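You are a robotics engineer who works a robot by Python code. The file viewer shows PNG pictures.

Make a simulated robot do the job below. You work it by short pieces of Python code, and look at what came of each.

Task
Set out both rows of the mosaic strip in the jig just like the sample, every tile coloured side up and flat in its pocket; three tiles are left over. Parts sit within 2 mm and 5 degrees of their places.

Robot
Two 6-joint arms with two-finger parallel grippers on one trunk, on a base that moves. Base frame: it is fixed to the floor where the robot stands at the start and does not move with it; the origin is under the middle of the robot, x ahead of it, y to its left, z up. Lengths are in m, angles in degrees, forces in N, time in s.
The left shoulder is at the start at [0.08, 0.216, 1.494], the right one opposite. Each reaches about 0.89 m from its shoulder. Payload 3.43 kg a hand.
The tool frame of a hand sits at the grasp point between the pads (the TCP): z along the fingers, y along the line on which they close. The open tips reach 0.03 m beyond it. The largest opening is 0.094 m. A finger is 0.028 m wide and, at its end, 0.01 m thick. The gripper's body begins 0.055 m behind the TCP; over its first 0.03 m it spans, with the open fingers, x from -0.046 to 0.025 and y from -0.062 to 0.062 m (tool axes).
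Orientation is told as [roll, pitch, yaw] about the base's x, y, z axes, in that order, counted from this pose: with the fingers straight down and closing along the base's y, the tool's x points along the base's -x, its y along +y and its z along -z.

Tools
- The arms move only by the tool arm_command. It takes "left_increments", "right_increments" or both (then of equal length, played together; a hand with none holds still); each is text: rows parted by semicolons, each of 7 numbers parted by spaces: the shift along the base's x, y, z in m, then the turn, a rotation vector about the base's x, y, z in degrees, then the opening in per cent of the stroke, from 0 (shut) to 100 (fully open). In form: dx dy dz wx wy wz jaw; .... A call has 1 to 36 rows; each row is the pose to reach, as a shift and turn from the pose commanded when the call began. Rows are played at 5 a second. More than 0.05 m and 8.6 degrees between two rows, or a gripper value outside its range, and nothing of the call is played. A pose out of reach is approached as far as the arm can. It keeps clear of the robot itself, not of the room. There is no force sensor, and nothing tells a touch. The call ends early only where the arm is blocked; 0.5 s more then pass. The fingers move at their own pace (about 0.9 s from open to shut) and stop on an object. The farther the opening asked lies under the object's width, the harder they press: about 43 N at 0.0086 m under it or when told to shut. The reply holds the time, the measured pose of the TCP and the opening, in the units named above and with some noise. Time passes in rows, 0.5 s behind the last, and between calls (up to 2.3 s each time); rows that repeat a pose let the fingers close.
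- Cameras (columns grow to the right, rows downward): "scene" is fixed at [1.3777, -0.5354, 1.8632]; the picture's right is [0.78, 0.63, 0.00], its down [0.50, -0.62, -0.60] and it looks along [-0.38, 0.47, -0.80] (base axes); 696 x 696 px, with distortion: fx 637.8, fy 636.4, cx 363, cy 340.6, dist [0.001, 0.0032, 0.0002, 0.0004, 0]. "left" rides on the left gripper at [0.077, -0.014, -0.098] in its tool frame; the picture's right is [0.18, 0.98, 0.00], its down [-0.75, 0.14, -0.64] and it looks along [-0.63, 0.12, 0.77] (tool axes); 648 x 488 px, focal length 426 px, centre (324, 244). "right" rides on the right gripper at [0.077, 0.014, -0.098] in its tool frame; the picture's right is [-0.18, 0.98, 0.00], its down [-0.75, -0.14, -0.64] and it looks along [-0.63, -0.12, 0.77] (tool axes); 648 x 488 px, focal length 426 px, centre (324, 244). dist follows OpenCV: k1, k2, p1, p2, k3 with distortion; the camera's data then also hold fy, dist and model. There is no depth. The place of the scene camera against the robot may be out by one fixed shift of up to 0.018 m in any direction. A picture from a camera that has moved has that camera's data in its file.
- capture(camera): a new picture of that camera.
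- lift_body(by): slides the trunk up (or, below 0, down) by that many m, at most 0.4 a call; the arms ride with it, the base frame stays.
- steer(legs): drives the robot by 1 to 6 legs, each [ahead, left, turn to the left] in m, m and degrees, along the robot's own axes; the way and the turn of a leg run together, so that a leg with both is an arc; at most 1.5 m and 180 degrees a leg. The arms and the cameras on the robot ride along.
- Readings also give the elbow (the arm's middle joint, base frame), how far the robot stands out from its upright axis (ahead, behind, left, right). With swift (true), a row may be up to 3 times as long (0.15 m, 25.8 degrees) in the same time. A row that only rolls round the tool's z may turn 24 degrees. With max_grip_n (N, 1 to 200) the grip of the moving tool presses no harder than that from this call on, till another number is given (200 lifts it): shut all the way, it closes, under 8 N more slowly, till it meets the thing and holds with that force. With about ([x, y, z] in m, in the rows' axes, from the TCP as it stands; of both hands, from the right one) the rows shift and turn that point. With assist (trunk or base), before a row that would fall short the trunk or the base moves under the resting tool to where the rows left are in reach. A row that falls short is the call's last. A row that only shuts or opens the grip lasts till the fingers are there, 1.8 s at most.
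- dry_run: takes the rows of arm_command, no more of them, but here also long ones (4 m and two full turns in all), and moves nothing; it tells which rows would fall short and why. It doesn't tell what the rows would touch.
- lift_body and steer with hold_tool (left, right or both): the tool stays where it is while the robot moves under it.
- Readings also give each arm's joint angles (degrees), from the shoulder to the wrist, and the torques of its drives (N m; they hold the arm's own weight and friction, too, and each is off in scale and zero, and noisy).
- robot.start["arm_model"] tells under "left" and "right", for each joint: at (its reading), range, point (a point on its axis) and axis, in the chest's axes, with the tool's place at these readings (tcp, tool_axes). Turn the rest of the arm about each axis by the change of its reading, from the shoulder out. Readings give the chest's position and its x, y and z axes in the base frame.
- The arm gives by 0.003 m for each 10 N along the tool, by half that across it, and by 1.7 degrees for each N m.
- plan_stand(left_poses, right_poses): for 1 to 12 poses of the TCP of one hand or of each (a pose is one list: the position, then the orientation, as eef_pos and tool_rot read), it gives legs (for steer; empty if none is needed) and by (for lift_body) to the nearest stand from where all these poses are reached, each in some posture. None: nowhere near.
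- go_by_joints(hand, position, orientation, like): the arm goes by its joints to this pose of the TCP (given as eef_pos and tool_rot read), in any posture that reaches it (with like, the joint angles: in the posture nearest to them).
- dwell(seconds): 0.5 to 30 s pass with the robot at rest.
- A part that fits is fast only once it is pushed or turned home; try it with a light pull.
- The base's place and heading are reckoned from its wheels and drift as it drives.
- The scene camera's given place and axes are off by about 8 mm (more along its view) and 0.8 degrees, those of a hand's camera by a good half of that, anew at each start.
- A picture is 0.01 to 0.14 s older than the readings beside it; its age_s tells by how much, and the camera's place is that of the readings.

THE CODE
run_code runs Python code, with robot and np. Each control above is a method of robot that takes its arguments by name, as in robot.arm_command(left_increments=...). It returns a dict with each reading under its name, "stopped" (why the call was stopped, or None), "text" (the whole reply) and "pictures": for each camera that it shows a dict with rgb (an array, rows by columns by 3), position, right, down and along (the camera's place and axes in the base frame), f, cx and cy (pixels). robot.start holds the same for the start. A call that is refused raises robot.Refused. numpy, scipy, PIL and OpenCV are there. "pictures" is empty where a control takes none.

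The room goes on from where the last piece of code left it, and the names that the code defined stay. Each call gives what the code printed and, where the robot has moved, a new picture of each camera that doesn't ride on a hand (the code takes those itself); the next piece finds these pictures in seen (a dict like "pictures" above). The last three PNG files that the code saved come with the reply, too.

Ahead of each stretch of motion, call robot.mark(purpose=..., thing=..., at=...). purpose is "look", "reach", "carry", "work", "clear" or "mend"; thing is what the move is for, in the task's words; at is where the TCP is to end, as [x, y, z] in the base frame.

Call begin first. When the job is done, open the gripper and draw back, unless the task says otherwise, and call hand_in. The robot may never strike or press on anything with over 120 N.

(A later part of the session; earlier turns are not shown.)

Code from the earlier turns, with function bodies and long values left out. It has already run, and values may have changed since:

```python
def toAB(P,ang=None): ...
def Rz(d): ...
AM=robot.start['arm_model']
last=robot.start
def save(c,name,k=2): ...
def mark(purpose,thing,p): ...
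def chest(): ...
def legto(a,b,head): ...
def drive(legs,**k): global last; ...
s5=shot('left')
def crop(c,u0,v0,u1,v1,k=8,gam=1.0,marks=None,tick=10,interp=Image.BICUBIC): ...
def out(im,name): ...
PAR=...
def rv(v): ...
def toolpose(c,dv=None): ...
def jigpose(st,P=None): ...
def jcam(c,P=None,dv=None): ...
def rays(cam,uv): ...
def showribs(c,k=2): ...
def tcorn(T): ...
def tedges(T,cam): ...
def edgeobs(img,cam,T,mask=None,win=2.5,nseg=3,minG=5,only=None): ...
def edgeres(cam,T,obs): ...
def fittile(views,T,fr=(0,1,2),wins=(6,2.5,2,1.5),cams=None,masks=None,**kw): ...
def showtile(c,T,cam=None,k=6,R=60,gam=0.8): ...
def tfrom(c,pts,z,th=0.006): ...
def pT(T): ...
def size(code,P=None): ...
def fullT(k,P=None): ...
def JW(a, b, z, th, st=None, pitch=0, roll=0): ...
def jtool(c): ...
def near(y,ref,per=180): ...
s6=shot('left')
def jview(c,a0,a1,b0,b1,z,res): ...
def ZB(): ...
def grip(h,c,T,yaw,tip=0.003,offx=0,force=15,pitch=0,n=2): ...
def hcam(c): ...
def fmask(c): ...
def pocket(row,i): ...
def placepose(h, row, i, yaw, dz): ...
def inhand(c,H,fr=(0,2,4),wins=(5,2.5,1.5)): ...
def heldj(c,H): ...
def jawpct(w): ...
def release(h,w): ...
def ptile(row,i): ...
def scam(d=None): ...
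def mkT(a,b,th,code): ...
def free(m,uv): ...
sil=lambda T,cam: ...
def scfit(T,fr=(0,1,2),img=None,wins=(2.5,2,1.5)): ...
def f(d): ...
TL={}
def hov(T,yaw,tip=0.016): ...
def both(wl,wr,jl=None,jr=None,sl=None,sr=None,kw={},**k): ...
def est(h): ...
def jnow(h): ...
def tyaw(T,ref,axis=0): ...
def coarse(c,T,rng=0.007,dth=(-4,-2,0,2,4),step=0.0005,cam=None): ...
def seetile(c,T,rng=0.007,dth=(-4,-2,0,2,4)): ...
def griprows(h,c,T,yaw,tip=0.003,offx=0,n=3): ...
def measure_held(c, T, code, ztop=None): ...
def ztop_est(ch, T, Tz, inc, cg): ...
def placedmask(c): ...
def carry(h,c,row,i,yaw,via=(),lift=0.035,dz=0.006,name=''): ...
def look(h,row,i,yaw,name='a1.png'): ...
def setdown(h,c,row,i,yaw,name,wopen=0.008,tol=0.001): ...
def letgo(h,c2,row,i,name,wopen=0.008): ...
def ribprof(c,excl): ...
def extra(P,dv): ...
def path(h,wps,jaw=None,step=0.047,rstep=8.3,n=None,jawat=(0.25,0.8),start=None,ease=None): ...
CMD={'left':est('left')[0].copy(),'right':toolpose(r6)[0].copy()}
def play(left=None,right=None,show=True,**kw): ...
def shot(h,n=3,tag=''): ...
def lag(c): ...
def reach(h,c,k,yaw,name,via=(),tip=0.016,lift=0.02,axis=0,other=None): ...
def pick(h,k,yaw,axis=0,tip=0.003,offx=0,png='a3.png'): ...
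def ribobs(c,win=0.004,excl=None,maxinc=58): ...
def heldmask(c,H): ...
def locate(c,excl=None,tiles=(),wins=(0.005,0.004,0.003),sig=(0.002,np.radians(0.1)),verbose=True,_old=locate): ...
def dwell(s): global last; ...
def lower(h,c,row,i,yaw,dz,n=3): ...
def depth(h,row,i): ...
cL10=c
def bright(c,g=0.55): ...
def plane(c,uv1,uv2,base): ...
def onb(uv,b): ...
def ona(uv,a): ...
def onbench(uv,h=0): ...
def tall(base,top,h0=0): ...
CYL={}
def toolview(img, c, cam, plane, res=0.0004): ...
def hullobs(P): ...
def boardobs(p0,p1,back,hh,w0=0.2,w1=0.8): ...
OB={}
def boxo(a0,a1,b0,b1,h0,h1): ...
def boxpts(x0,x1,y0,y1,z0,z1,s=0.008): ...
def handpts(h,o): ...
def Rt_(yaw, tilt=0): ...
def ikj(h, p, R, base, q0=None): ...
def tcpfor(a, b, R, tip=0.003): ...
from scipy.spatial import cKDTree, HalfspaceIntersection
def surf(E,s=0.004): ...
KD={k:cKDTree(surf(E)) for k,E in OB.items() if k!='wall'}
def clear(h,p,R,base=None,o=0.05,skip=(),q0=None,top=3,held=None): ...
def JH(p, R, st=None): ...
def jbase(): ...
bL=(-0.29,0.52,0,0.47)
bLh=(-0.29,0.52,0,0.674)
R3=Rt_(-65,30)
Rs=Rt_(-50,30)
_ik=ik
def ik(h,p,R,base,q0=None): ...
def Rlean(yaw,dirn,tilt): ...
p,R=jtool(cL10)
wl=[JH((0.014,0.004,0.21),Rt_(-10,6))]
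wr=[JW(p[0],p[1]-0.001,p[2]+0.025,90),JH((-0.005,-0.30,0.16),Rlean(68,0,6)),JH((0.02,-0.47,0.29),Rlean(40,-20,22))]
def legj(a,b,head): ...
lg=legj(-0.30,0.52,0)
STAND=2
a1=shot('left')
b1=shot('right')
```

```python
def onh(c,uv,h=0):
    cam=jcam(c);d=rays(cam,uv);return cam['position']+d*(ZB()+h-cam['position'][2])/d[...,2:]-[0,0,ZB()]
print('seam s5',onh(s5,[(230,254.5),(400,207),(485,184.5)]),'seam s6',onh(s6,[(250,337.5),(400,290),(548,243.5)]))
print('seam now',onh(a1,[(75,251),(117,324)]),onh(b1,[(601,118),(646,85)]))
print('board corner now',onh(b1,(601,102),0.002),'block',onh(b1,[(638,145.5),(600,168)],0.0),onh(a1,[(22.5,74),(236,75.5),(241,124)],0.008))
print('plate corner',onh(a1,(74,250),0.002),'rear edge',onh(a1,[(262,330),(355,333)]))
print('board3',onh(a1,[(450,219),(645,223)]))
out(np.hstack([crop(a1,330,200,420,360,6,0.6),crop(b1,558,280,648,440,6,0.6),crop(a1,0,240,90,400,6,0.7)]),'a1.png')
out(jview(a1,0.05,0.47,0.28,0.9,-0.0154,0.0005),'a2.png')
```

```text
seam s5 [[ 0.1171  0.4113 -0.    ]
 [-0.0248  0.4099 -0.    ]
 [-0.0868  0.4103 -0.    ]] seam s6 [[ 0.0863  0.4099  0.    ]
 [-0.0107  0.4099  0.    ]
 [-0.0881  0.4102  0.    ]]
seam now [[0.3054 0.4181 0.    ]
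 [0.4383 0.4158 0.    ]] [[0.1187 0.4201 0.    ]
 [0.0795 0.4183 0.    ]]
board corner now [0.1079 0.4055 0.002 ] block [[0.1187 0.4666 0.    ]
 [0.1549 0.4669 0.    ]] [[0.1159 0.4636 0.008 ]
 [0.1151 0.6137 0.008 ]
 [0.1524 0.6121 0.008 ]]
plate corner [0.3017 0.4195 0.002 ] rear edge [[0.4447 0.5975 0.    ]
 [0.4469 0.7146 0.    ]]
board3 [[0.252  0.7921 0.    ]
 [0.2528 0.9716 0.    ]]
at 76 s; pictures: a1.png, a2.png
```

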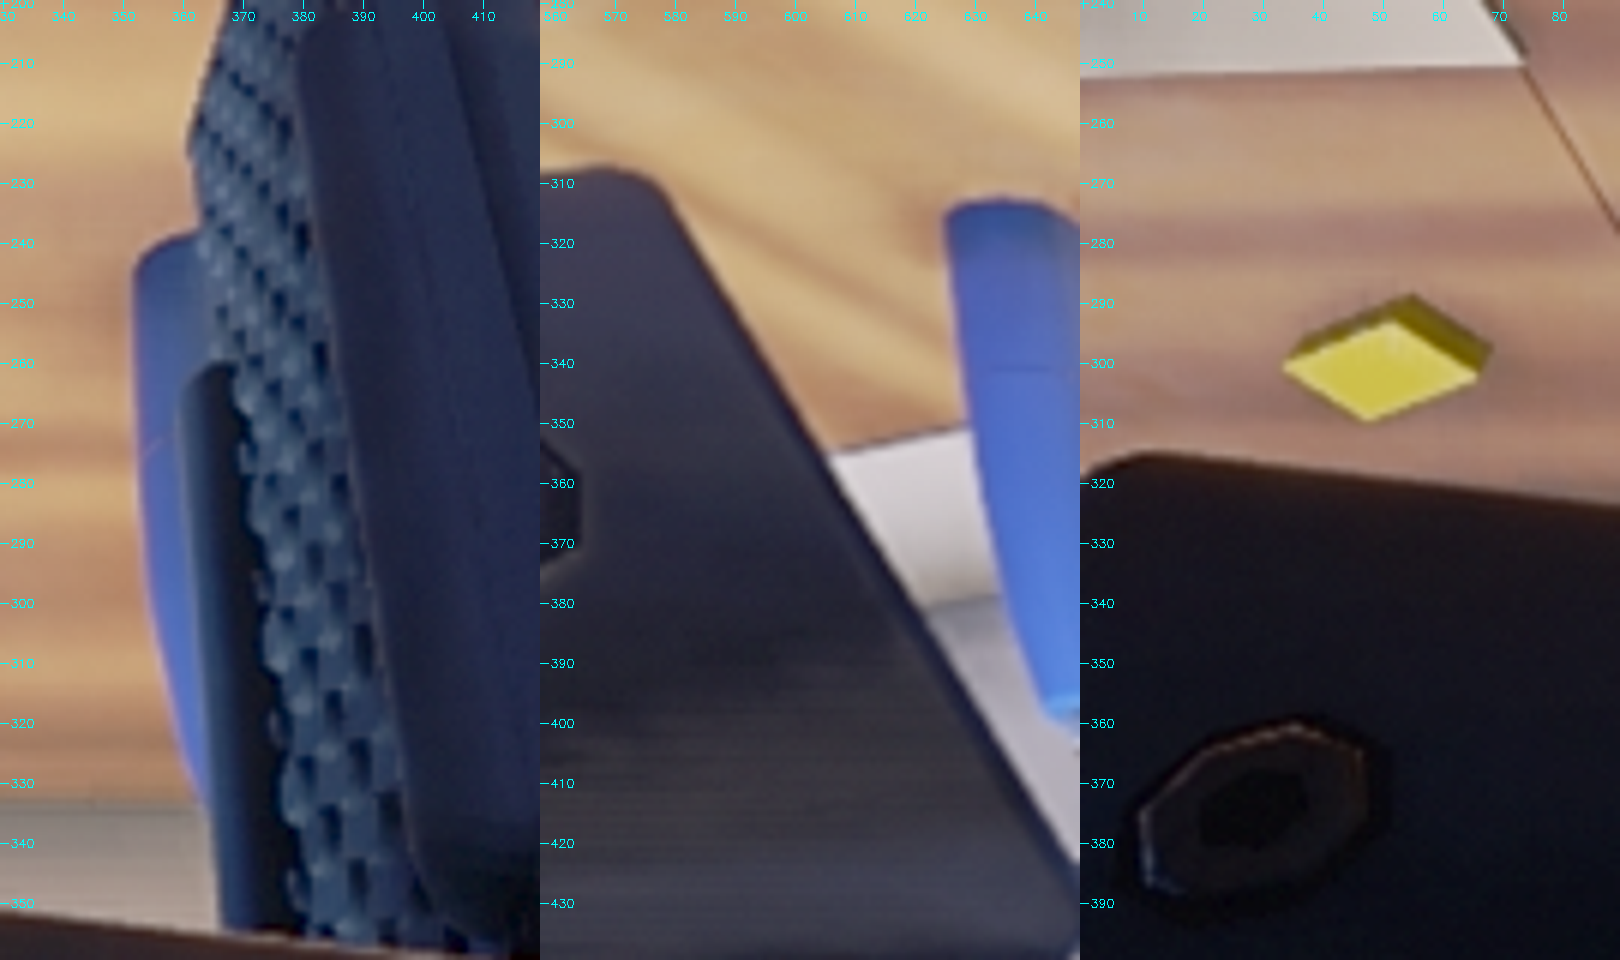

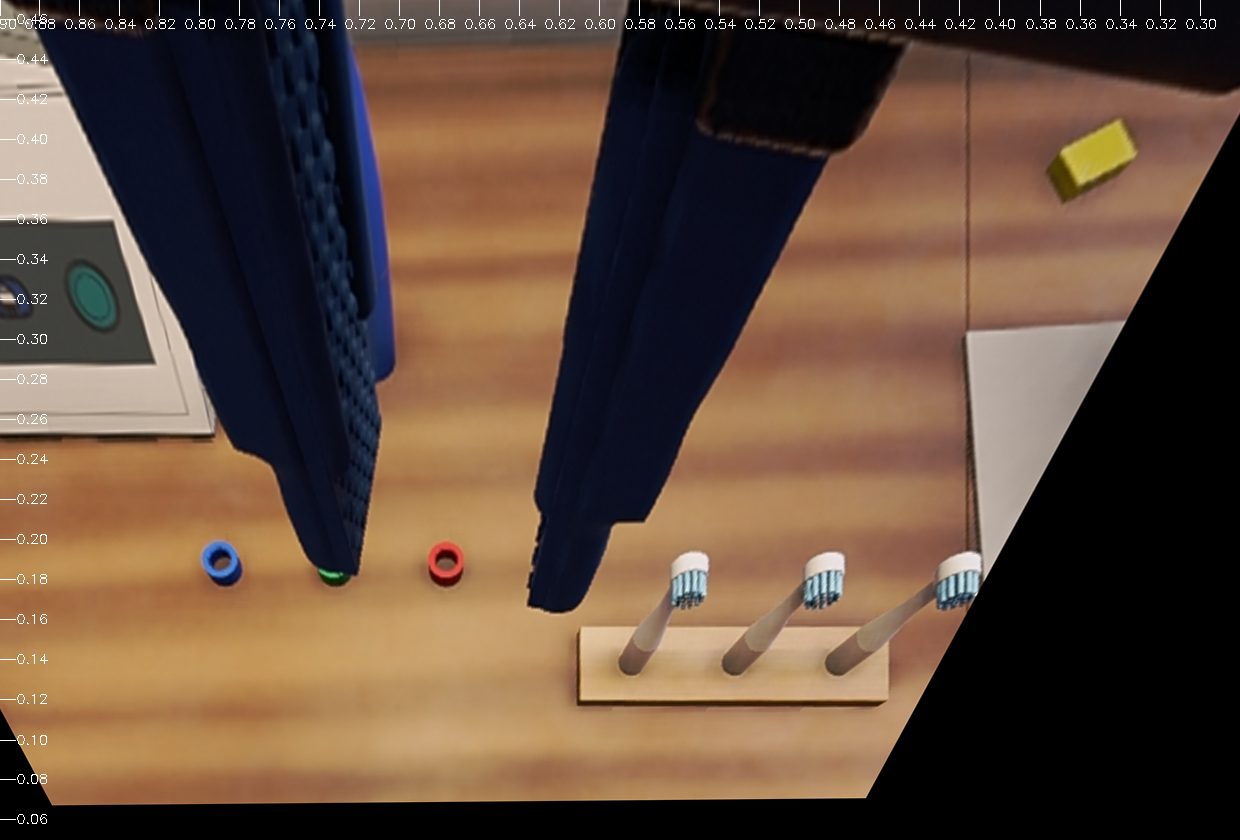

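```python
PAR['J2'][1]+=0.008
Bh=onh(a1,(366,244));print('handle',Bh,onh(b1,(635,316)))
CYL['bluehandle']=(Bh[0]+0.003,Bh[1],0.155,0.018)
CYL.update({'post1':(0.133,0.479,0.085,.012),'post2':(0.133,0.528,0.085,.012),'post3':(0.133,0.579,0.085,.012)})
OB['board3'],OB['wedge3']=boardobs((0.252,0.784),(0.254,1.204),0.151,0.266,0.18,0.82)
for k in('board3','wedge3'): KD[k]=cKDTree(surf(OB[k]))
T=tfrom(a1,[(66.2,302.3),(48,310),(33.3,300.7),(51.5,293)],PAR['TS'][0],PAR['TS'][1]);print(pT(T))
T=np.r_[T[:2],T[2] if T[4]>T[5] else T[2]+np.pi/2,T[3],size('L'),size('N'),T[6]]
T3,_,o=seetile(a1,T,0.002);TL[3]=T3;out(showtile(a1,T3,R=30,k=10),'a1.png')
y3=near(np.degrees(T3[2]),-65);print(y3)
def check(h,rows,start,base,o=0.05,skip=(),held=None,every=1,top=2):
    oo,Rj=jigpose(STAND);q=None;worst=[]
    for k,r in enumerate(rows):
        if k%every and k!=len(rows)-1: continue
        p=Rj.T@(start[0]+r[:3]-oo)-[0,0,ZB()];R=Rj.T@rv(np.radians(r[3:6]))@start[1]
        res,q,e=clear(h,p,R,base,max(o,r[6]*0.00094),skip,q,top,held);worst.append((res[0],k,p.round(3),q,e,res[1]))
    w=min(worst,key=lambda x:x[0][0]);print(h,'worst',w[0],w[5],'row',w[1],'of',len(rows),w[2],'| max ik err',max(x[4] for x in worst),'| end',worst[-1][0],worst[-1][3]);return w[0][0]
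bn=jbase();bl=(bn[0],bn[1],bn[2],0.47)
for tl in(30,35):
    R3=Rt_(y3,tl);print(tl,*clear('left',tcpfor(*T3[:2],R3),R3,bl,0.032))
R3=Rt_(y3,32);pre=(0.315,0.49,0.115)
st=est('left');rows=path('left',[JH((0.20,0.57,0.19),Rt_(-36,20)),JH(pre,R3)],start=st);check('left',rows,st,bn,0.032)
print(clear('left',pre,R3,bl,0.032))
```

```text
handle [0.2872 0.7087 0.    ] [0.2909 0.7052 0.    ]
a 384.0 b 351.2 th -61.14 ztop -8.10 size 32.43 x 19.66 x 7.36
tile a 384.0 b 351.1 th -62.39 ztop rms 0.15 13 | z free: dz 4.15 0.04 | size [32.27 19.27] 0.02 | tool [ 71.1 670.4 195.8] [ -0.1  -5.7 -10.2]
-62.387665718722786
30 [(22, 'sill', 'body'), (28, 'wall', 'body'), (33, 'board1', 'forearm')] [-25.  45.   0.  48.  18. -68. -39.] 0.0
35 [(28, 'sill', 'body'), (32, 'wall', 'body'), (41, 'wedge1', 'body')] [-24.  41.   0.  52.  22. -66. -41.] 0.0
left worst (70, 'sill', 'body') (77, 'board1', 'body') row 9 of 10 [0.315 0.49  0.115] | max ik err 0.0 | end (70, 'sill', 'body') [-15.  23.   0.  61.  25. -63. -53.]
([(67, 'post3', 'elbow'), (70, 'sill', 'body'), (77, 'board1', 'body')], array([-15.,  27.,   0.,  93.,  22., -96., -39.]), np.float64(0.0))
at 76 s; pictures: a1.png
```

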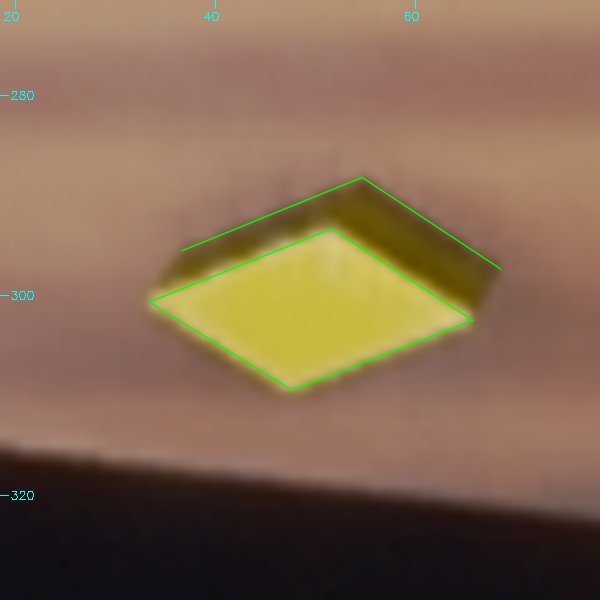

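```python
mark('reach','small yellow tile',JH(tcpfor(*T3[:2],R3),R3)[0])
play(left=rows)
a2=shot('left');save(a2,'a1.png')
def jpose(h):
    o,Rj=jigpose(STAND);p,R=est(h);return Rj.T@(p-o)-[0,0,ZB()],Rj.T@R
p,R=jpose('right');bn=jbase();print(p,clear('right',p-[0,0,0.2],R,(bn[0],bn[1],bn[2],bn[3]-0.2),0.043))
T3b,_,o=seetile(a2,T3,0.008);out(showtile(a2,T3b,R=50,k=8),'a2.png')
```

```text
left 10 rows ab [0.7858 0.4972 0.9336] rpy [ -0.13 -31.98  -9.5 ] open 0.0321 read-cam [-0.      0.002  -0.0011] chest z 1.4941 t 78.9
[0.0712 0.1981 0.2922] ([(53, 'board1', 'fingers'), (54, 'wedge1', 'fingers'), (115, 'bench', 'arm')], array([  17.,  -13.,    0.,  141.,   -1., -106.,  -58.]), np.float64(0.0))
tile a 383.4 b 353.1 th -62.49 ztop rms 0.2 12 | z free: dz 2.25 0.03 | size [32.14 18.98] 0.03 | tool [314.5 492.9  98.2] [ -0.1 -32.  -62.1]
at 79 s; pictures: scene, a1.png, a2.png
```

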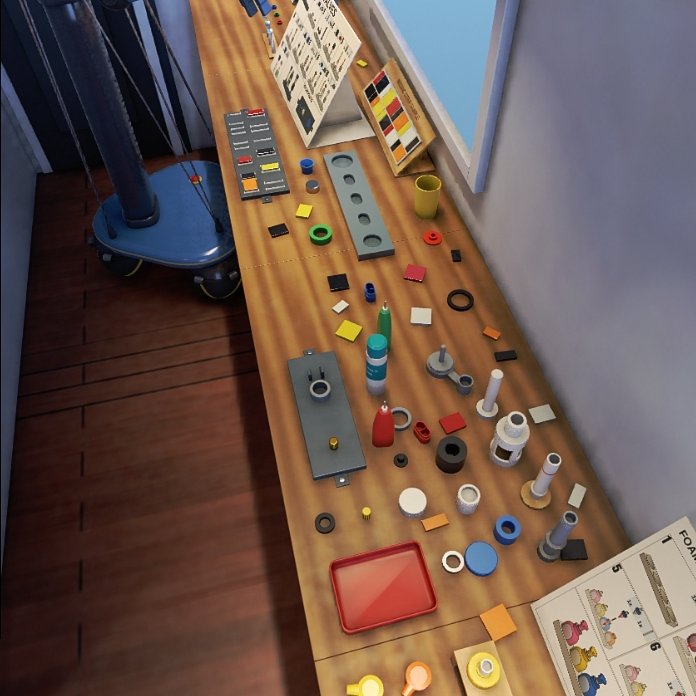

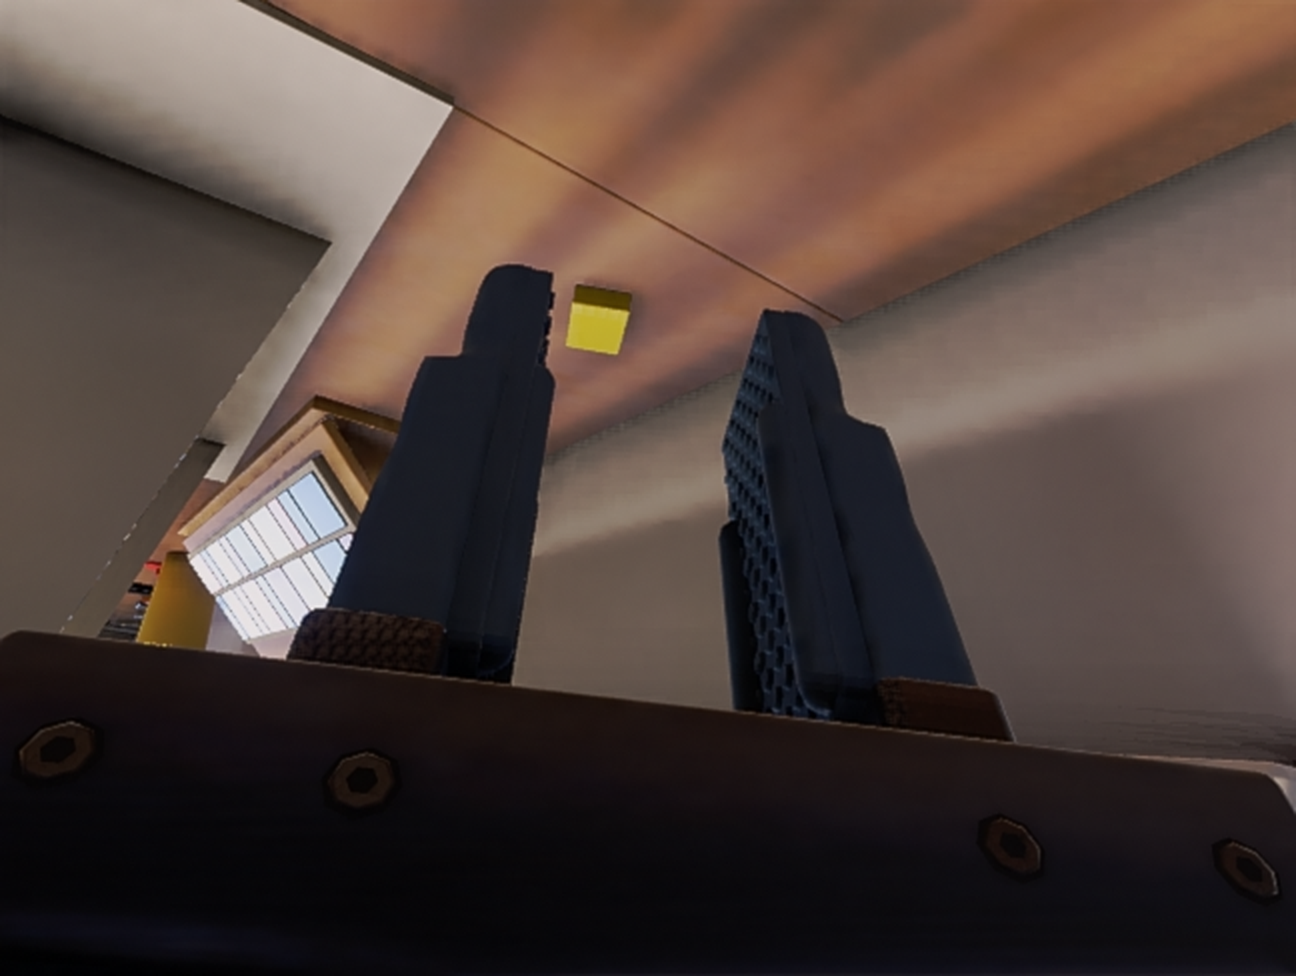

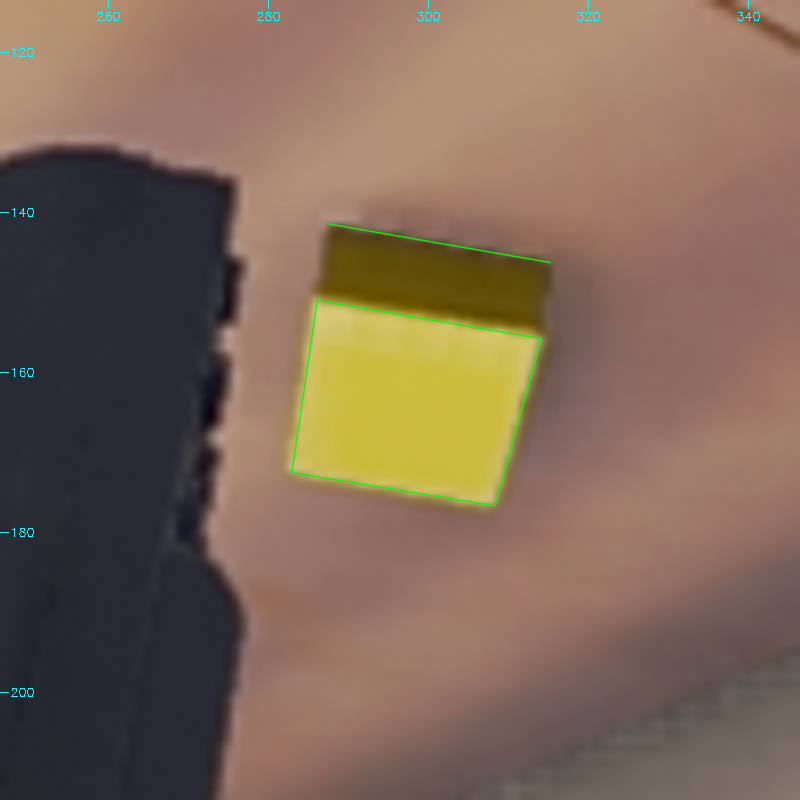

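```python
print('wall foot',onh(a2,[(422,161),(645,61),(280,226)]),'strut',onh(a2,(166,121),0.002),'plate',onh(a2,(227,52),0.002))
def lift(by,**k):
    global last
    p0={h:est(h)[0] for h in CMD};last=robot.lift_body(by=by,**k)
    for h in CMD: CMD[h]=CMD[h]+est(h)[0]-p0[h]
    print('lift stopped',last['stopped'],np.round(jbase(),4),'t',last['clock'])
    if last['stopped']: raise RuntimeError(last['text'])
T3=(T3+T3b)/2;y3=near(np.degrees(T3b[2]),-65);R3=Rt_(y3,34)
def slant(T,R,tip,ahead):
    # lowest finger corner tip over the bench and 'ahead' past the tile's centre along the hand's forward direction
    f=-R[:2,0]/np.linalg.norm(R[:2,0]);s=np.sign(R[2,0]);corner=np.r_[T[:2]+f*ahead,tip]
    return corner+s*0.014*R[:,0]-0.03*R[:,2]
pg=slant(T3,R3,0.0015,-0.003);bn=jbase();bl=(bn[0],bn[1],bn[2],0.475)
print(pg,*clear('left',pg,R3,bl,0.032));ph=pg+[-0.004,0.008,0.016];print(*clear('left',ph,R3,bl,0.032))
lift(-0.198,hold_tool='left');print(jpose('left')[0],jpose('right')[0])
st=est('left');rows=path('left',[JH((ph+jpose('left')[0])/2+[0.003,0.003,-0.004],R3),JH(ph,R3)],start=st,step=0.035)
if check('left',rows,st,jbase(),0.032)>=15:
    play(left=rows);a3=shot('left');save(a3,'a1.png')
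    T3c,T3z,o=seetile(a3,T3,0.006);out(showtile(a3,T3c,R=70,k=6),'a2.png')
```

```text
wall foot [[0.4477 0.4099 0.    ]
 [0.4483 0.5394 0.    ]
 [0.4488 0.2179 0.    ]] strut [0.2966 0.3285 0.002 ] plate [0.3009 0.4133 0.002 ]
[0.3799 0.3593 0.0342] [(24, 'sill', 'body'), (27, 'wall', 'body'), (39, 'board1', 'forearm')] [-25.  44.   0.  47.  22. -63. -41.] 0.0
[(22, 'sill', 'body'), (31, 'wall', 'body'), (40, 'board1', 'forearm')] [-24.  42.   0.  53.  21. -68. -40.] 0.0
lift stopped None [-0.2926  0.5155 -1.8883  0.4768] t 82.4
[0.3153 0.4938 0.1134] [0.0706 0.1976 0.0935]
left worst (22, 'sill', 'body') (31, 'wall', 'body') row 6 of 7 [0.376 0.367 0.05 ] | max ik err 0.0 | end (22, 'sill', 'body') [-24.  42.   0.  53.  21. -67. -40.]
left 7 rows ab [0.8455 0.3714 0.871 ] rpy [  0.06 -33.97 -10.08] open 0.0321 read-cam [ 0.001   0.0006 -0.0004] chest z 1.2967 t 84.0
tile a 384.4 b 352.8 th -62.76 ztop rms 0.32 10 | z free: dz 0.52 0.53 | size [31.71 18.98] 0.52 | tool [375.1 366.8  36. ] [  0.1 -34.  -62.7]
at 84 s; pictures: scene, a1.png, a2.png
```

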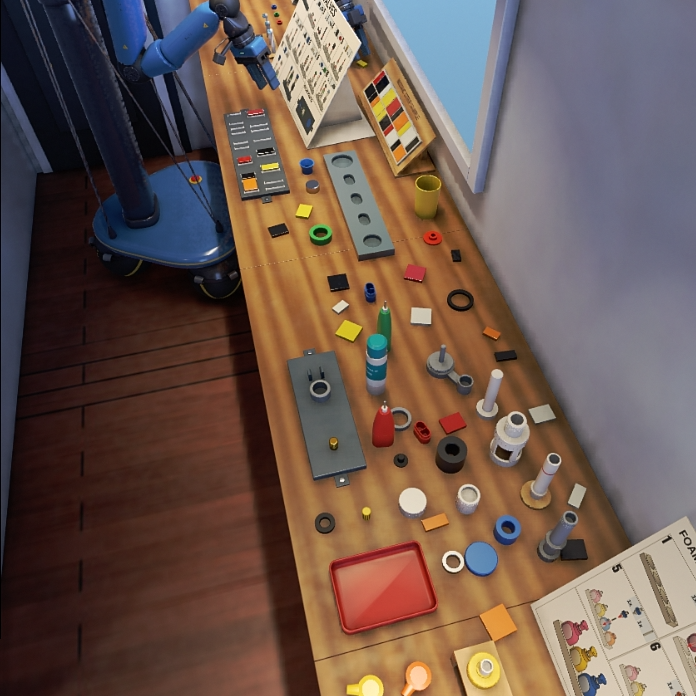

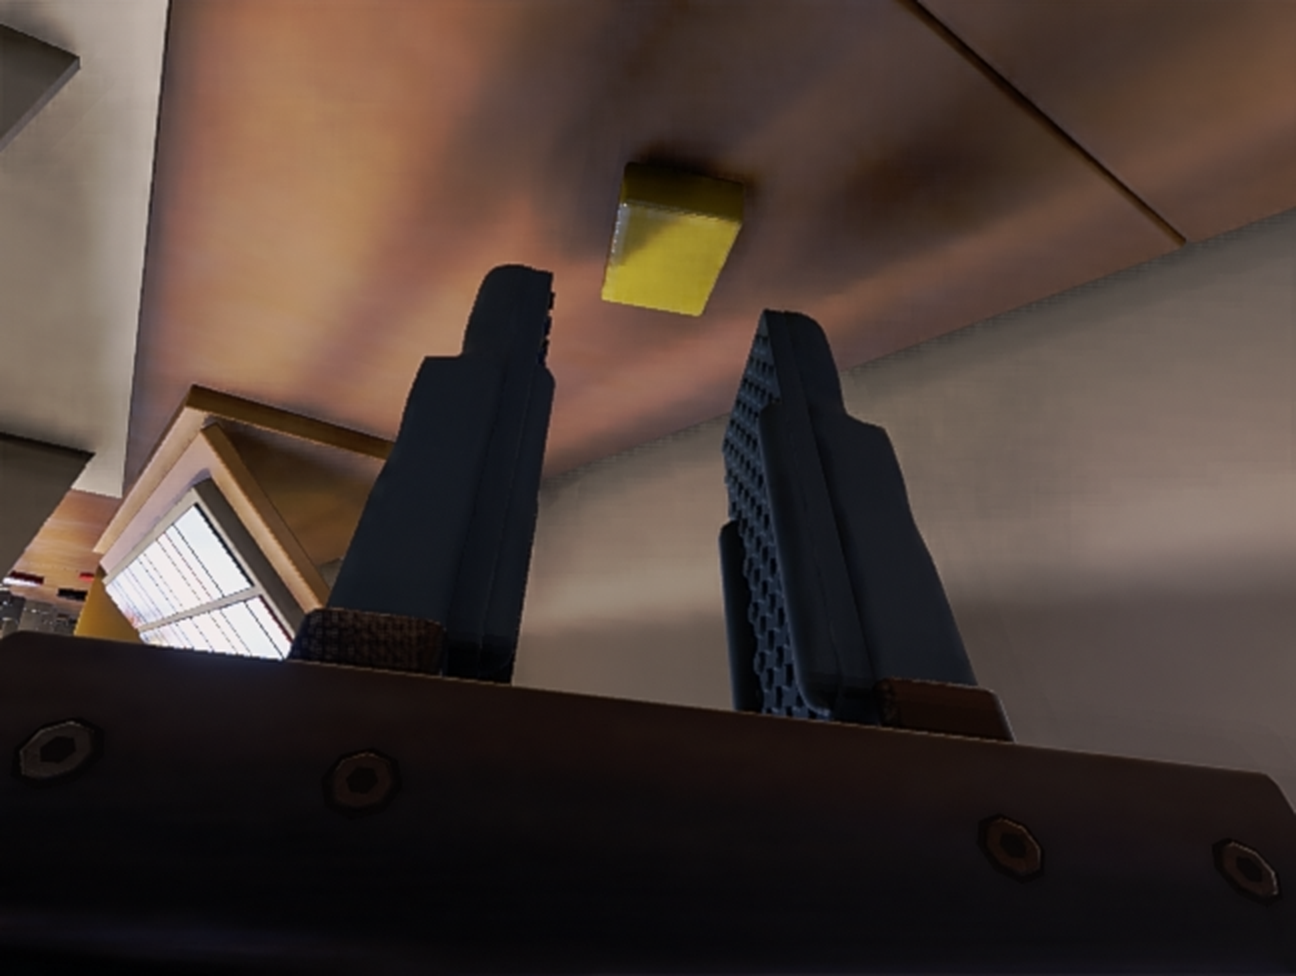

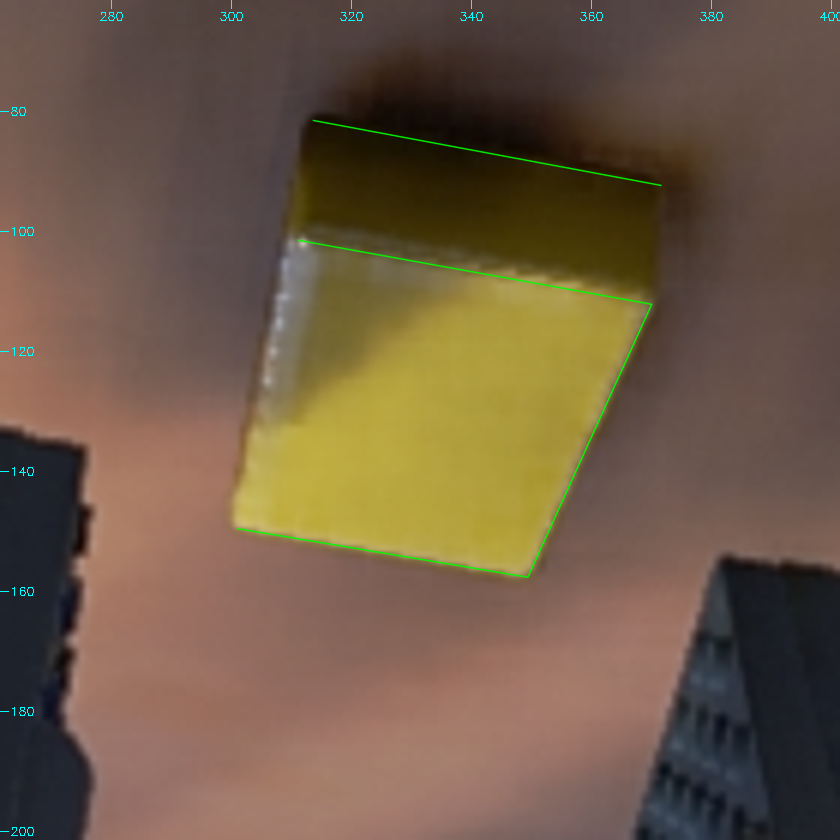

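```python
T3=T3c.copy();R3=Rt_(near(np.degrees(T3[2]),-65),34);pg=slant(T3,R3,0.001,-0.002)
rows=path('left',[JH(pg,R3)],start=toolpose(a3),n=4);print(rows[-1]);check('left',rows,toolpose(a3),jbase(),0.032)
e=rows[-1].copy();e[6]=0;play(left=np.r_[rows,[e]],max_grip_n=15)
a4=shot('left');save(a4,'a1.png');print(jtool(a4)[0]-[0,0,ZB()],pg)
out(showtile(a4,T3,R=70,k=6,gam=0.6),'a2.png')
```

```text
[ 0.0098  0.0001 -0.0177 -0.1107 -0.0071 -0.1164 34.0426]
left worst (22, 'sill', 'body') (30, 'wall', 'body') row 0 of 4 [0.377 0.365 0.047] | max ik err 0.0 | end (24, 'sill', 'body') [-25.  45.   0.  45.  22. -63. -42.]
left 5 rows ab [0.8526 0.3623 0.854 ] rpy [ -0.08 -33.98  -9.96] open 0.0189 read-cam [-0.0005 -0.0004 -0.0015] chest z 1.2967 t 86.6
[0.3814 0.3581 0.0339] [0.3811 0.3592 0.0337]
at 87 s; pictures: scene, a1.png, a2.png
```

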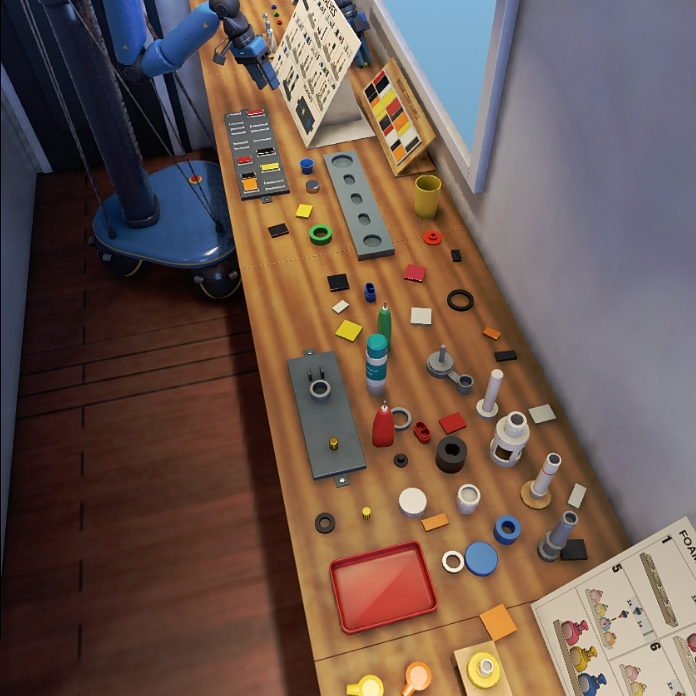

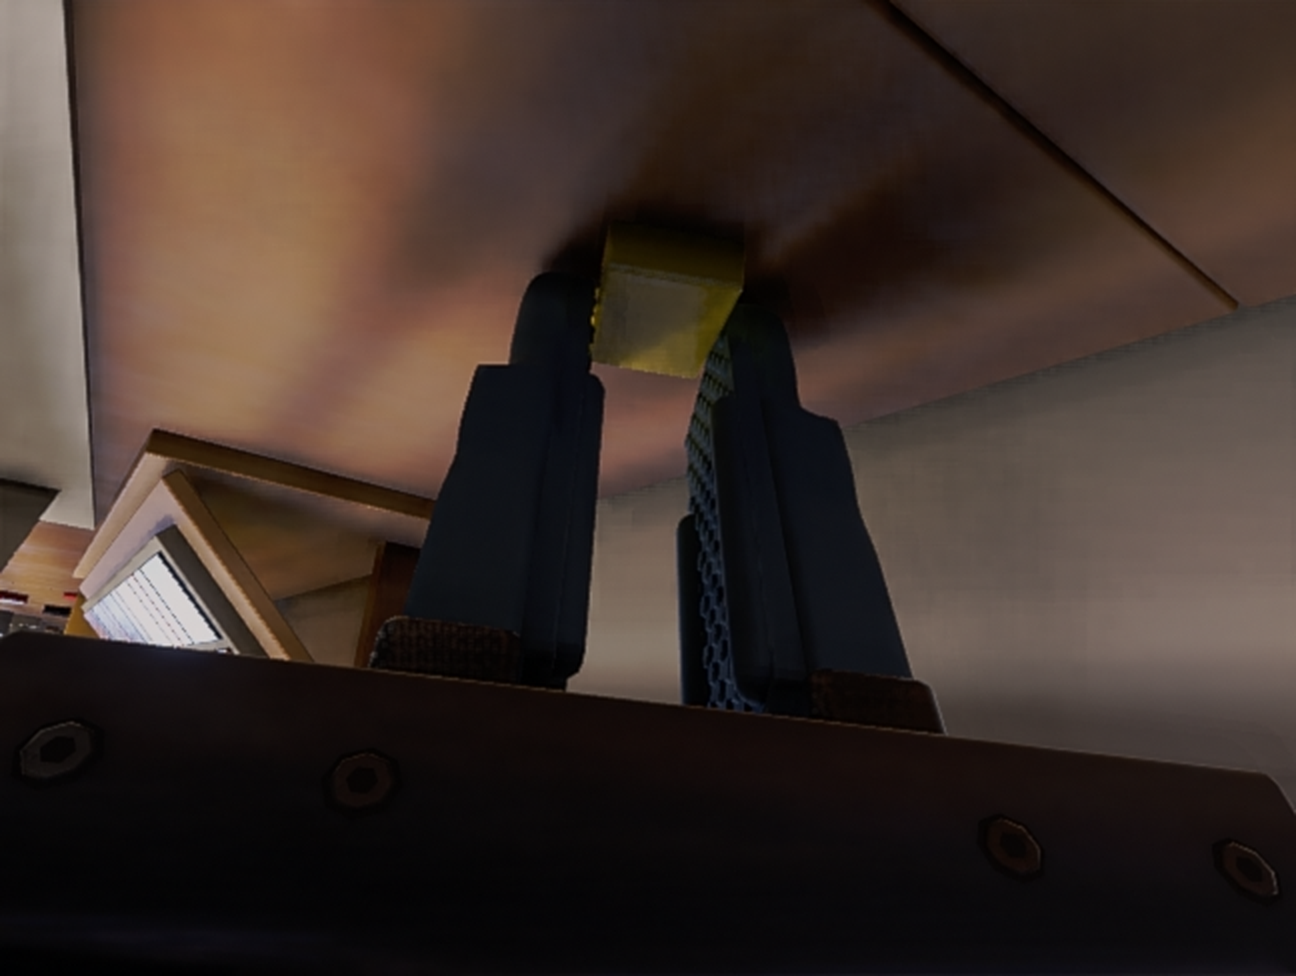

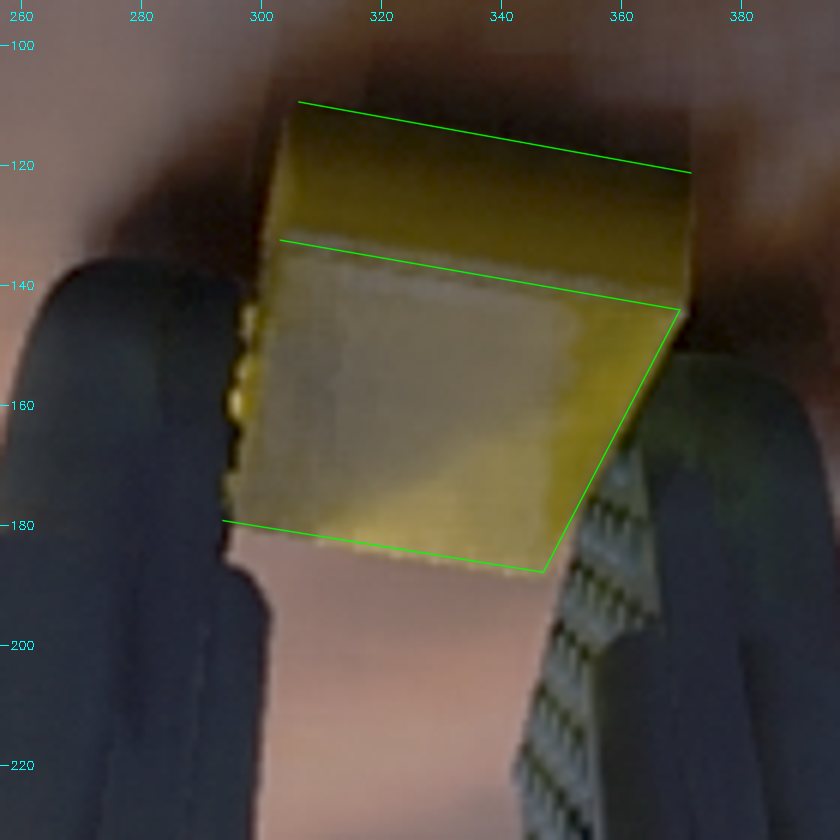

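```python
pG,RG=jtool(a4);pG=pG-[0,0,ZB()]
Rs=Rt_(-55,34);Tset=np.array([0.02,0.44]);ps=slant(Tset,Rs,0.001,-0.002)
mark('carry','small yellow tile',JH(ps,Rs)[0])
st=toolpose(a4);rows=path('left',[JH(pG+[-0.003,0.006,0.016],R3),JH((0.345,0.435,0.085),R3),JH((0.30,0.505,0.115),Rt_(-58,34))],start=st,step=0.04)
if check('left',rows,st,jbase(),0.02)>=15: play(left=rows)
a5=shot('left');out(np.hstack([crop(a4,260,90,400,220,5,0.6),crop(a5,260,90,400,220,5,0.6)]),'a1.png')
```

```text
left worst (20, 'sill', 'body') (28, 'wall', 'body') row 0 of 8 [0.379 0.363 0.049] | max ik err 0.0 | end (78, 'post3', 'elbow') [-14.  22.   0.  99.  22. -94. -35.]
left 8 rows ab [0.7709 0.5094 0.9326] rpy [  0.12 -33.89  -5.44] open 0.0189 read-cam [-0.0006  0.0005 -0.0018] chest z 1.2967 t 88.5
at 89 s; pictures: scene, a1.png
```

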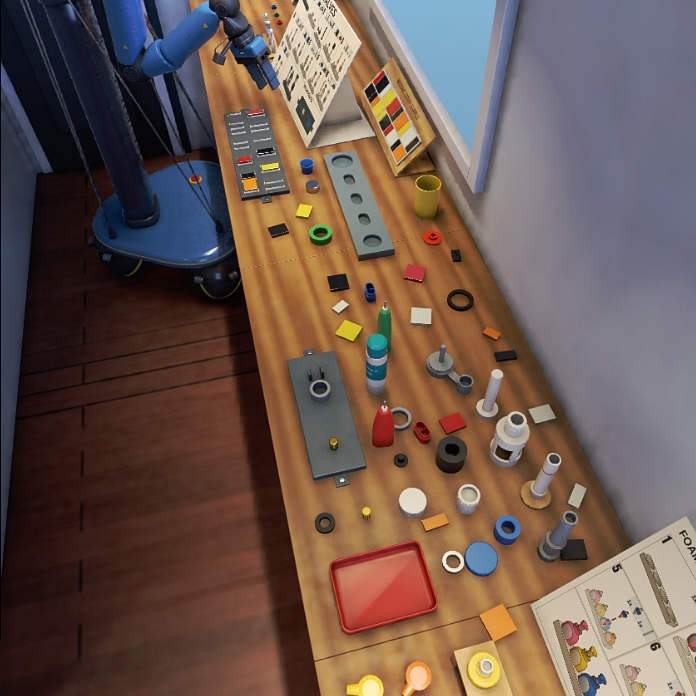

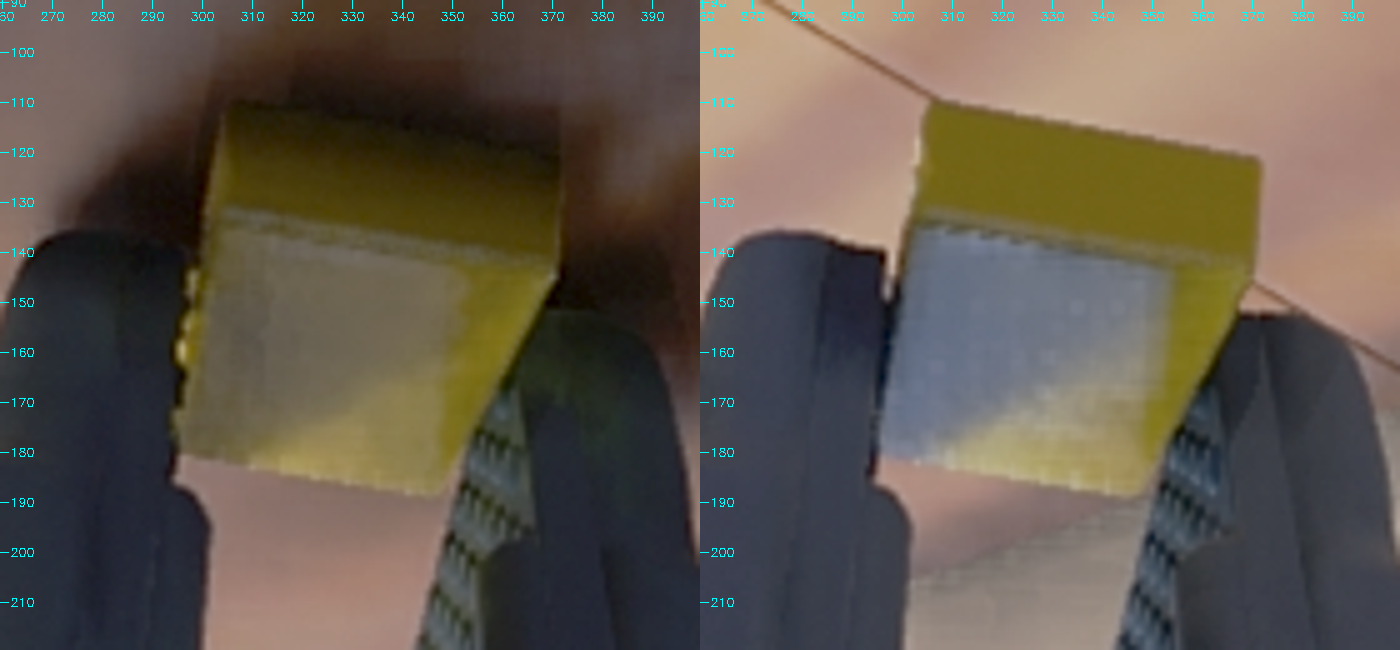

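```python
lift(0.08)
dz=pG[2]-slant(T3,R3,0.001,-0.002)[2];ps=slant(Tset,Rs,0.001+dz+0.0005,-0.002)
st=est('left');rows=path('left',[JH((0.15,0.53,0.175),Rt_(-56,34)),JH((0.035,0.485,0.105),Rs),JH(ps+[0,0.002,0.018],Rs),JH(ps,Rs)],start=st,step=0.04)
held=boxpts(-0.005,0.032,-0.01,0.01,0.015,0.045)
if check('left',rows,st,jbase(),0.02,held=held)>=20:
    play(left=rows);a6=shot('left');print(jtool(a6)[0]-[0,0,ZB()],ps);save(a6,'a1.png')
```

```text
lift stopped None [-0.2915  0.5161 -1.8883  0.555 ] t 90.0
left worst (23, 'post2', 'held') (38, 'post1', 'held') row 5 of 13 [0.116 0.521 0.163] | max ik err 0.0 | end (72, 'board1', 'fingers') [-49. -18.   0. 115.   3. -64.  -5.]
left 13 rows ab [0.4877 0.4529 0.8567] rpy [ -0.39 -33.99  -1.87] open 0.0189 read-cam [-0.0008  0.0003 -0.0014] chest z 1.3749 t 93.0
[0.016  0.4458 0.0363] [0.0159 0.4459 0.0344]
at 93 s; pictures: scene, a1.png
```

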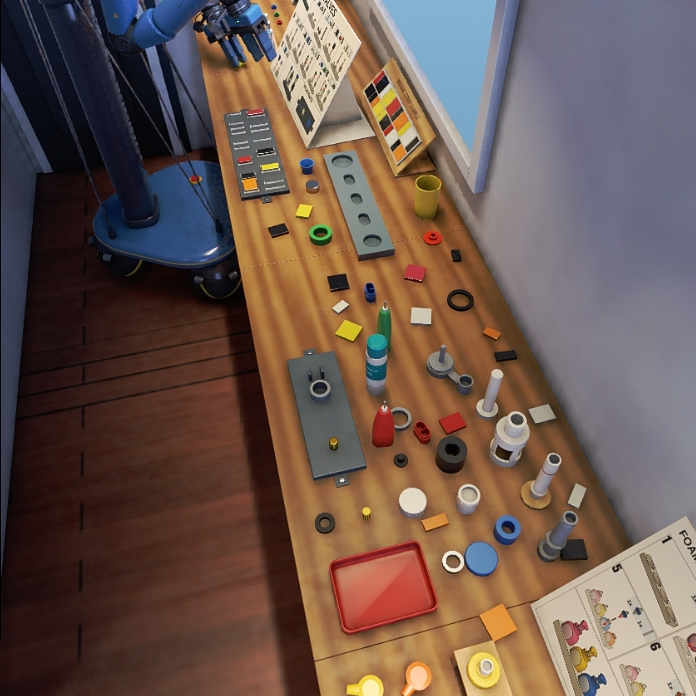

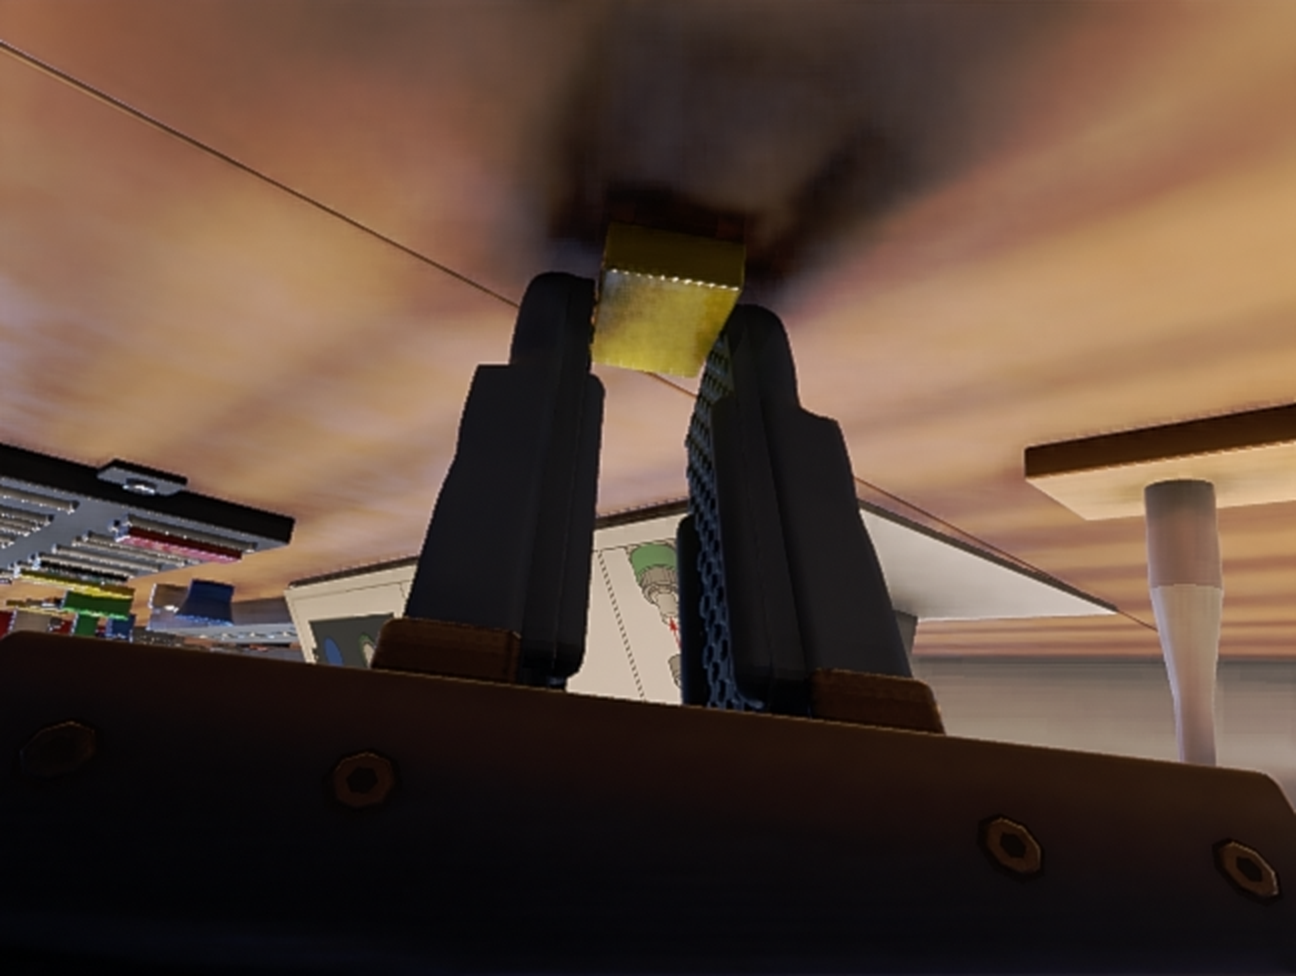

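```python
play(left=np.array([[0,0,-0.0022,0,0,0,0],[0,0,-0.0022,0,0,0,jawpct(0.032)]]))
mark('clear','small yellow tile',JH((0.02,0.73,0.09),Rt_(-15,10))[0])
TL[3]=mkT(0.02,0.44,-55,'LN');y=tyaw(TL[3],35)
sl=est('left');sr=est('right');pl=jpose('left')[0]
wl=[JH(pl+[-0.006,0.01,0.022],Rs),JH((0.01,0.58,0.085),Rt_(-35,24)),JH((0.02,0.73,0.09),Rt_(-15,10))]
wr=[JH((0.045,0.27,0.125),Rlean(38,0,10)),JH((0.025,0.40,0.07),Rt_(y)),hov(TL[3],y)]
mark('reach','small yellow tile',hov(TL[3],y,0.003)[0])
L=path('left',wl,start=sl);Rr=path('right',wr,start=sr,n=len(L)+2);print(len(L),len(Rr))
check('left',L,sl,jbase(),0.032);check('right',Rr,sr,jbase(),0.043)
print('hand gap',min(np.linalg.norm(sl[0]+L[min(i,len(L)-1),:3]-sr[0]-Rr[i,:3]) for i in range(len(Rr))))
play(L,Rr)
c=shot('right');T,Tz,o=seetile(c,TL[3],0.008);out(showtile(c,T,R=90,k=5,gam=.7),'a1.png')
```

```text
left 2 rows ab [0.4874 0.4549 0.8539] rpy [ -0.44 -33.95  -1.87] open 0.0318 read-cam [ 0.0015 -0.0016 -0.0015] chest z 1.3749 t 93.7
10 12
left worst (76, 'post1', 'fingers') (80, 'board1', 'fingers') row 0 of 10 [0.011 0.453 0.051] | max ik err 0.0 | end (144, 'post3', 'fingers') [   5.  -25.    0.  136.    3. -102.  -17.]
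right worst (61, 'post1', 'box') (67, 'board1', 'fingers') row 11 of 12 [0.02  0.44  0.046] | max ik err 0.0 | end (61, 'post1', 'box') [ -33.  -12.    0.  119.    0. -107.   -4.]
hand gap 0.26696049515642406
left 12 rows ab [0.4937 0.7346 0.9083] rpy [ -0.09 -10.42  37.4 ] open 0.0318 read-cam [-0.0009  0.0002  0.0012] chest z 1.3749 t 96.5
right 12 rows ab [0.4924 0.4479 0.8657] rpy [ 0.    0.1  87.73] open 0.0421 read-cam [ 0.0007 -0.0008  0.001 ] chest z 1.3749 t 96.5
tile a 17.7 b 442.8 th -54.68 ztop  rms 0.14 12 | z free: dz 0.72 0.08 | size [31.44 19.09] 0.08 | tool [ 20.7 439.9  31. ] [-0.   0.  35.1]
at 97 s; pictures: scene, a1.png
```

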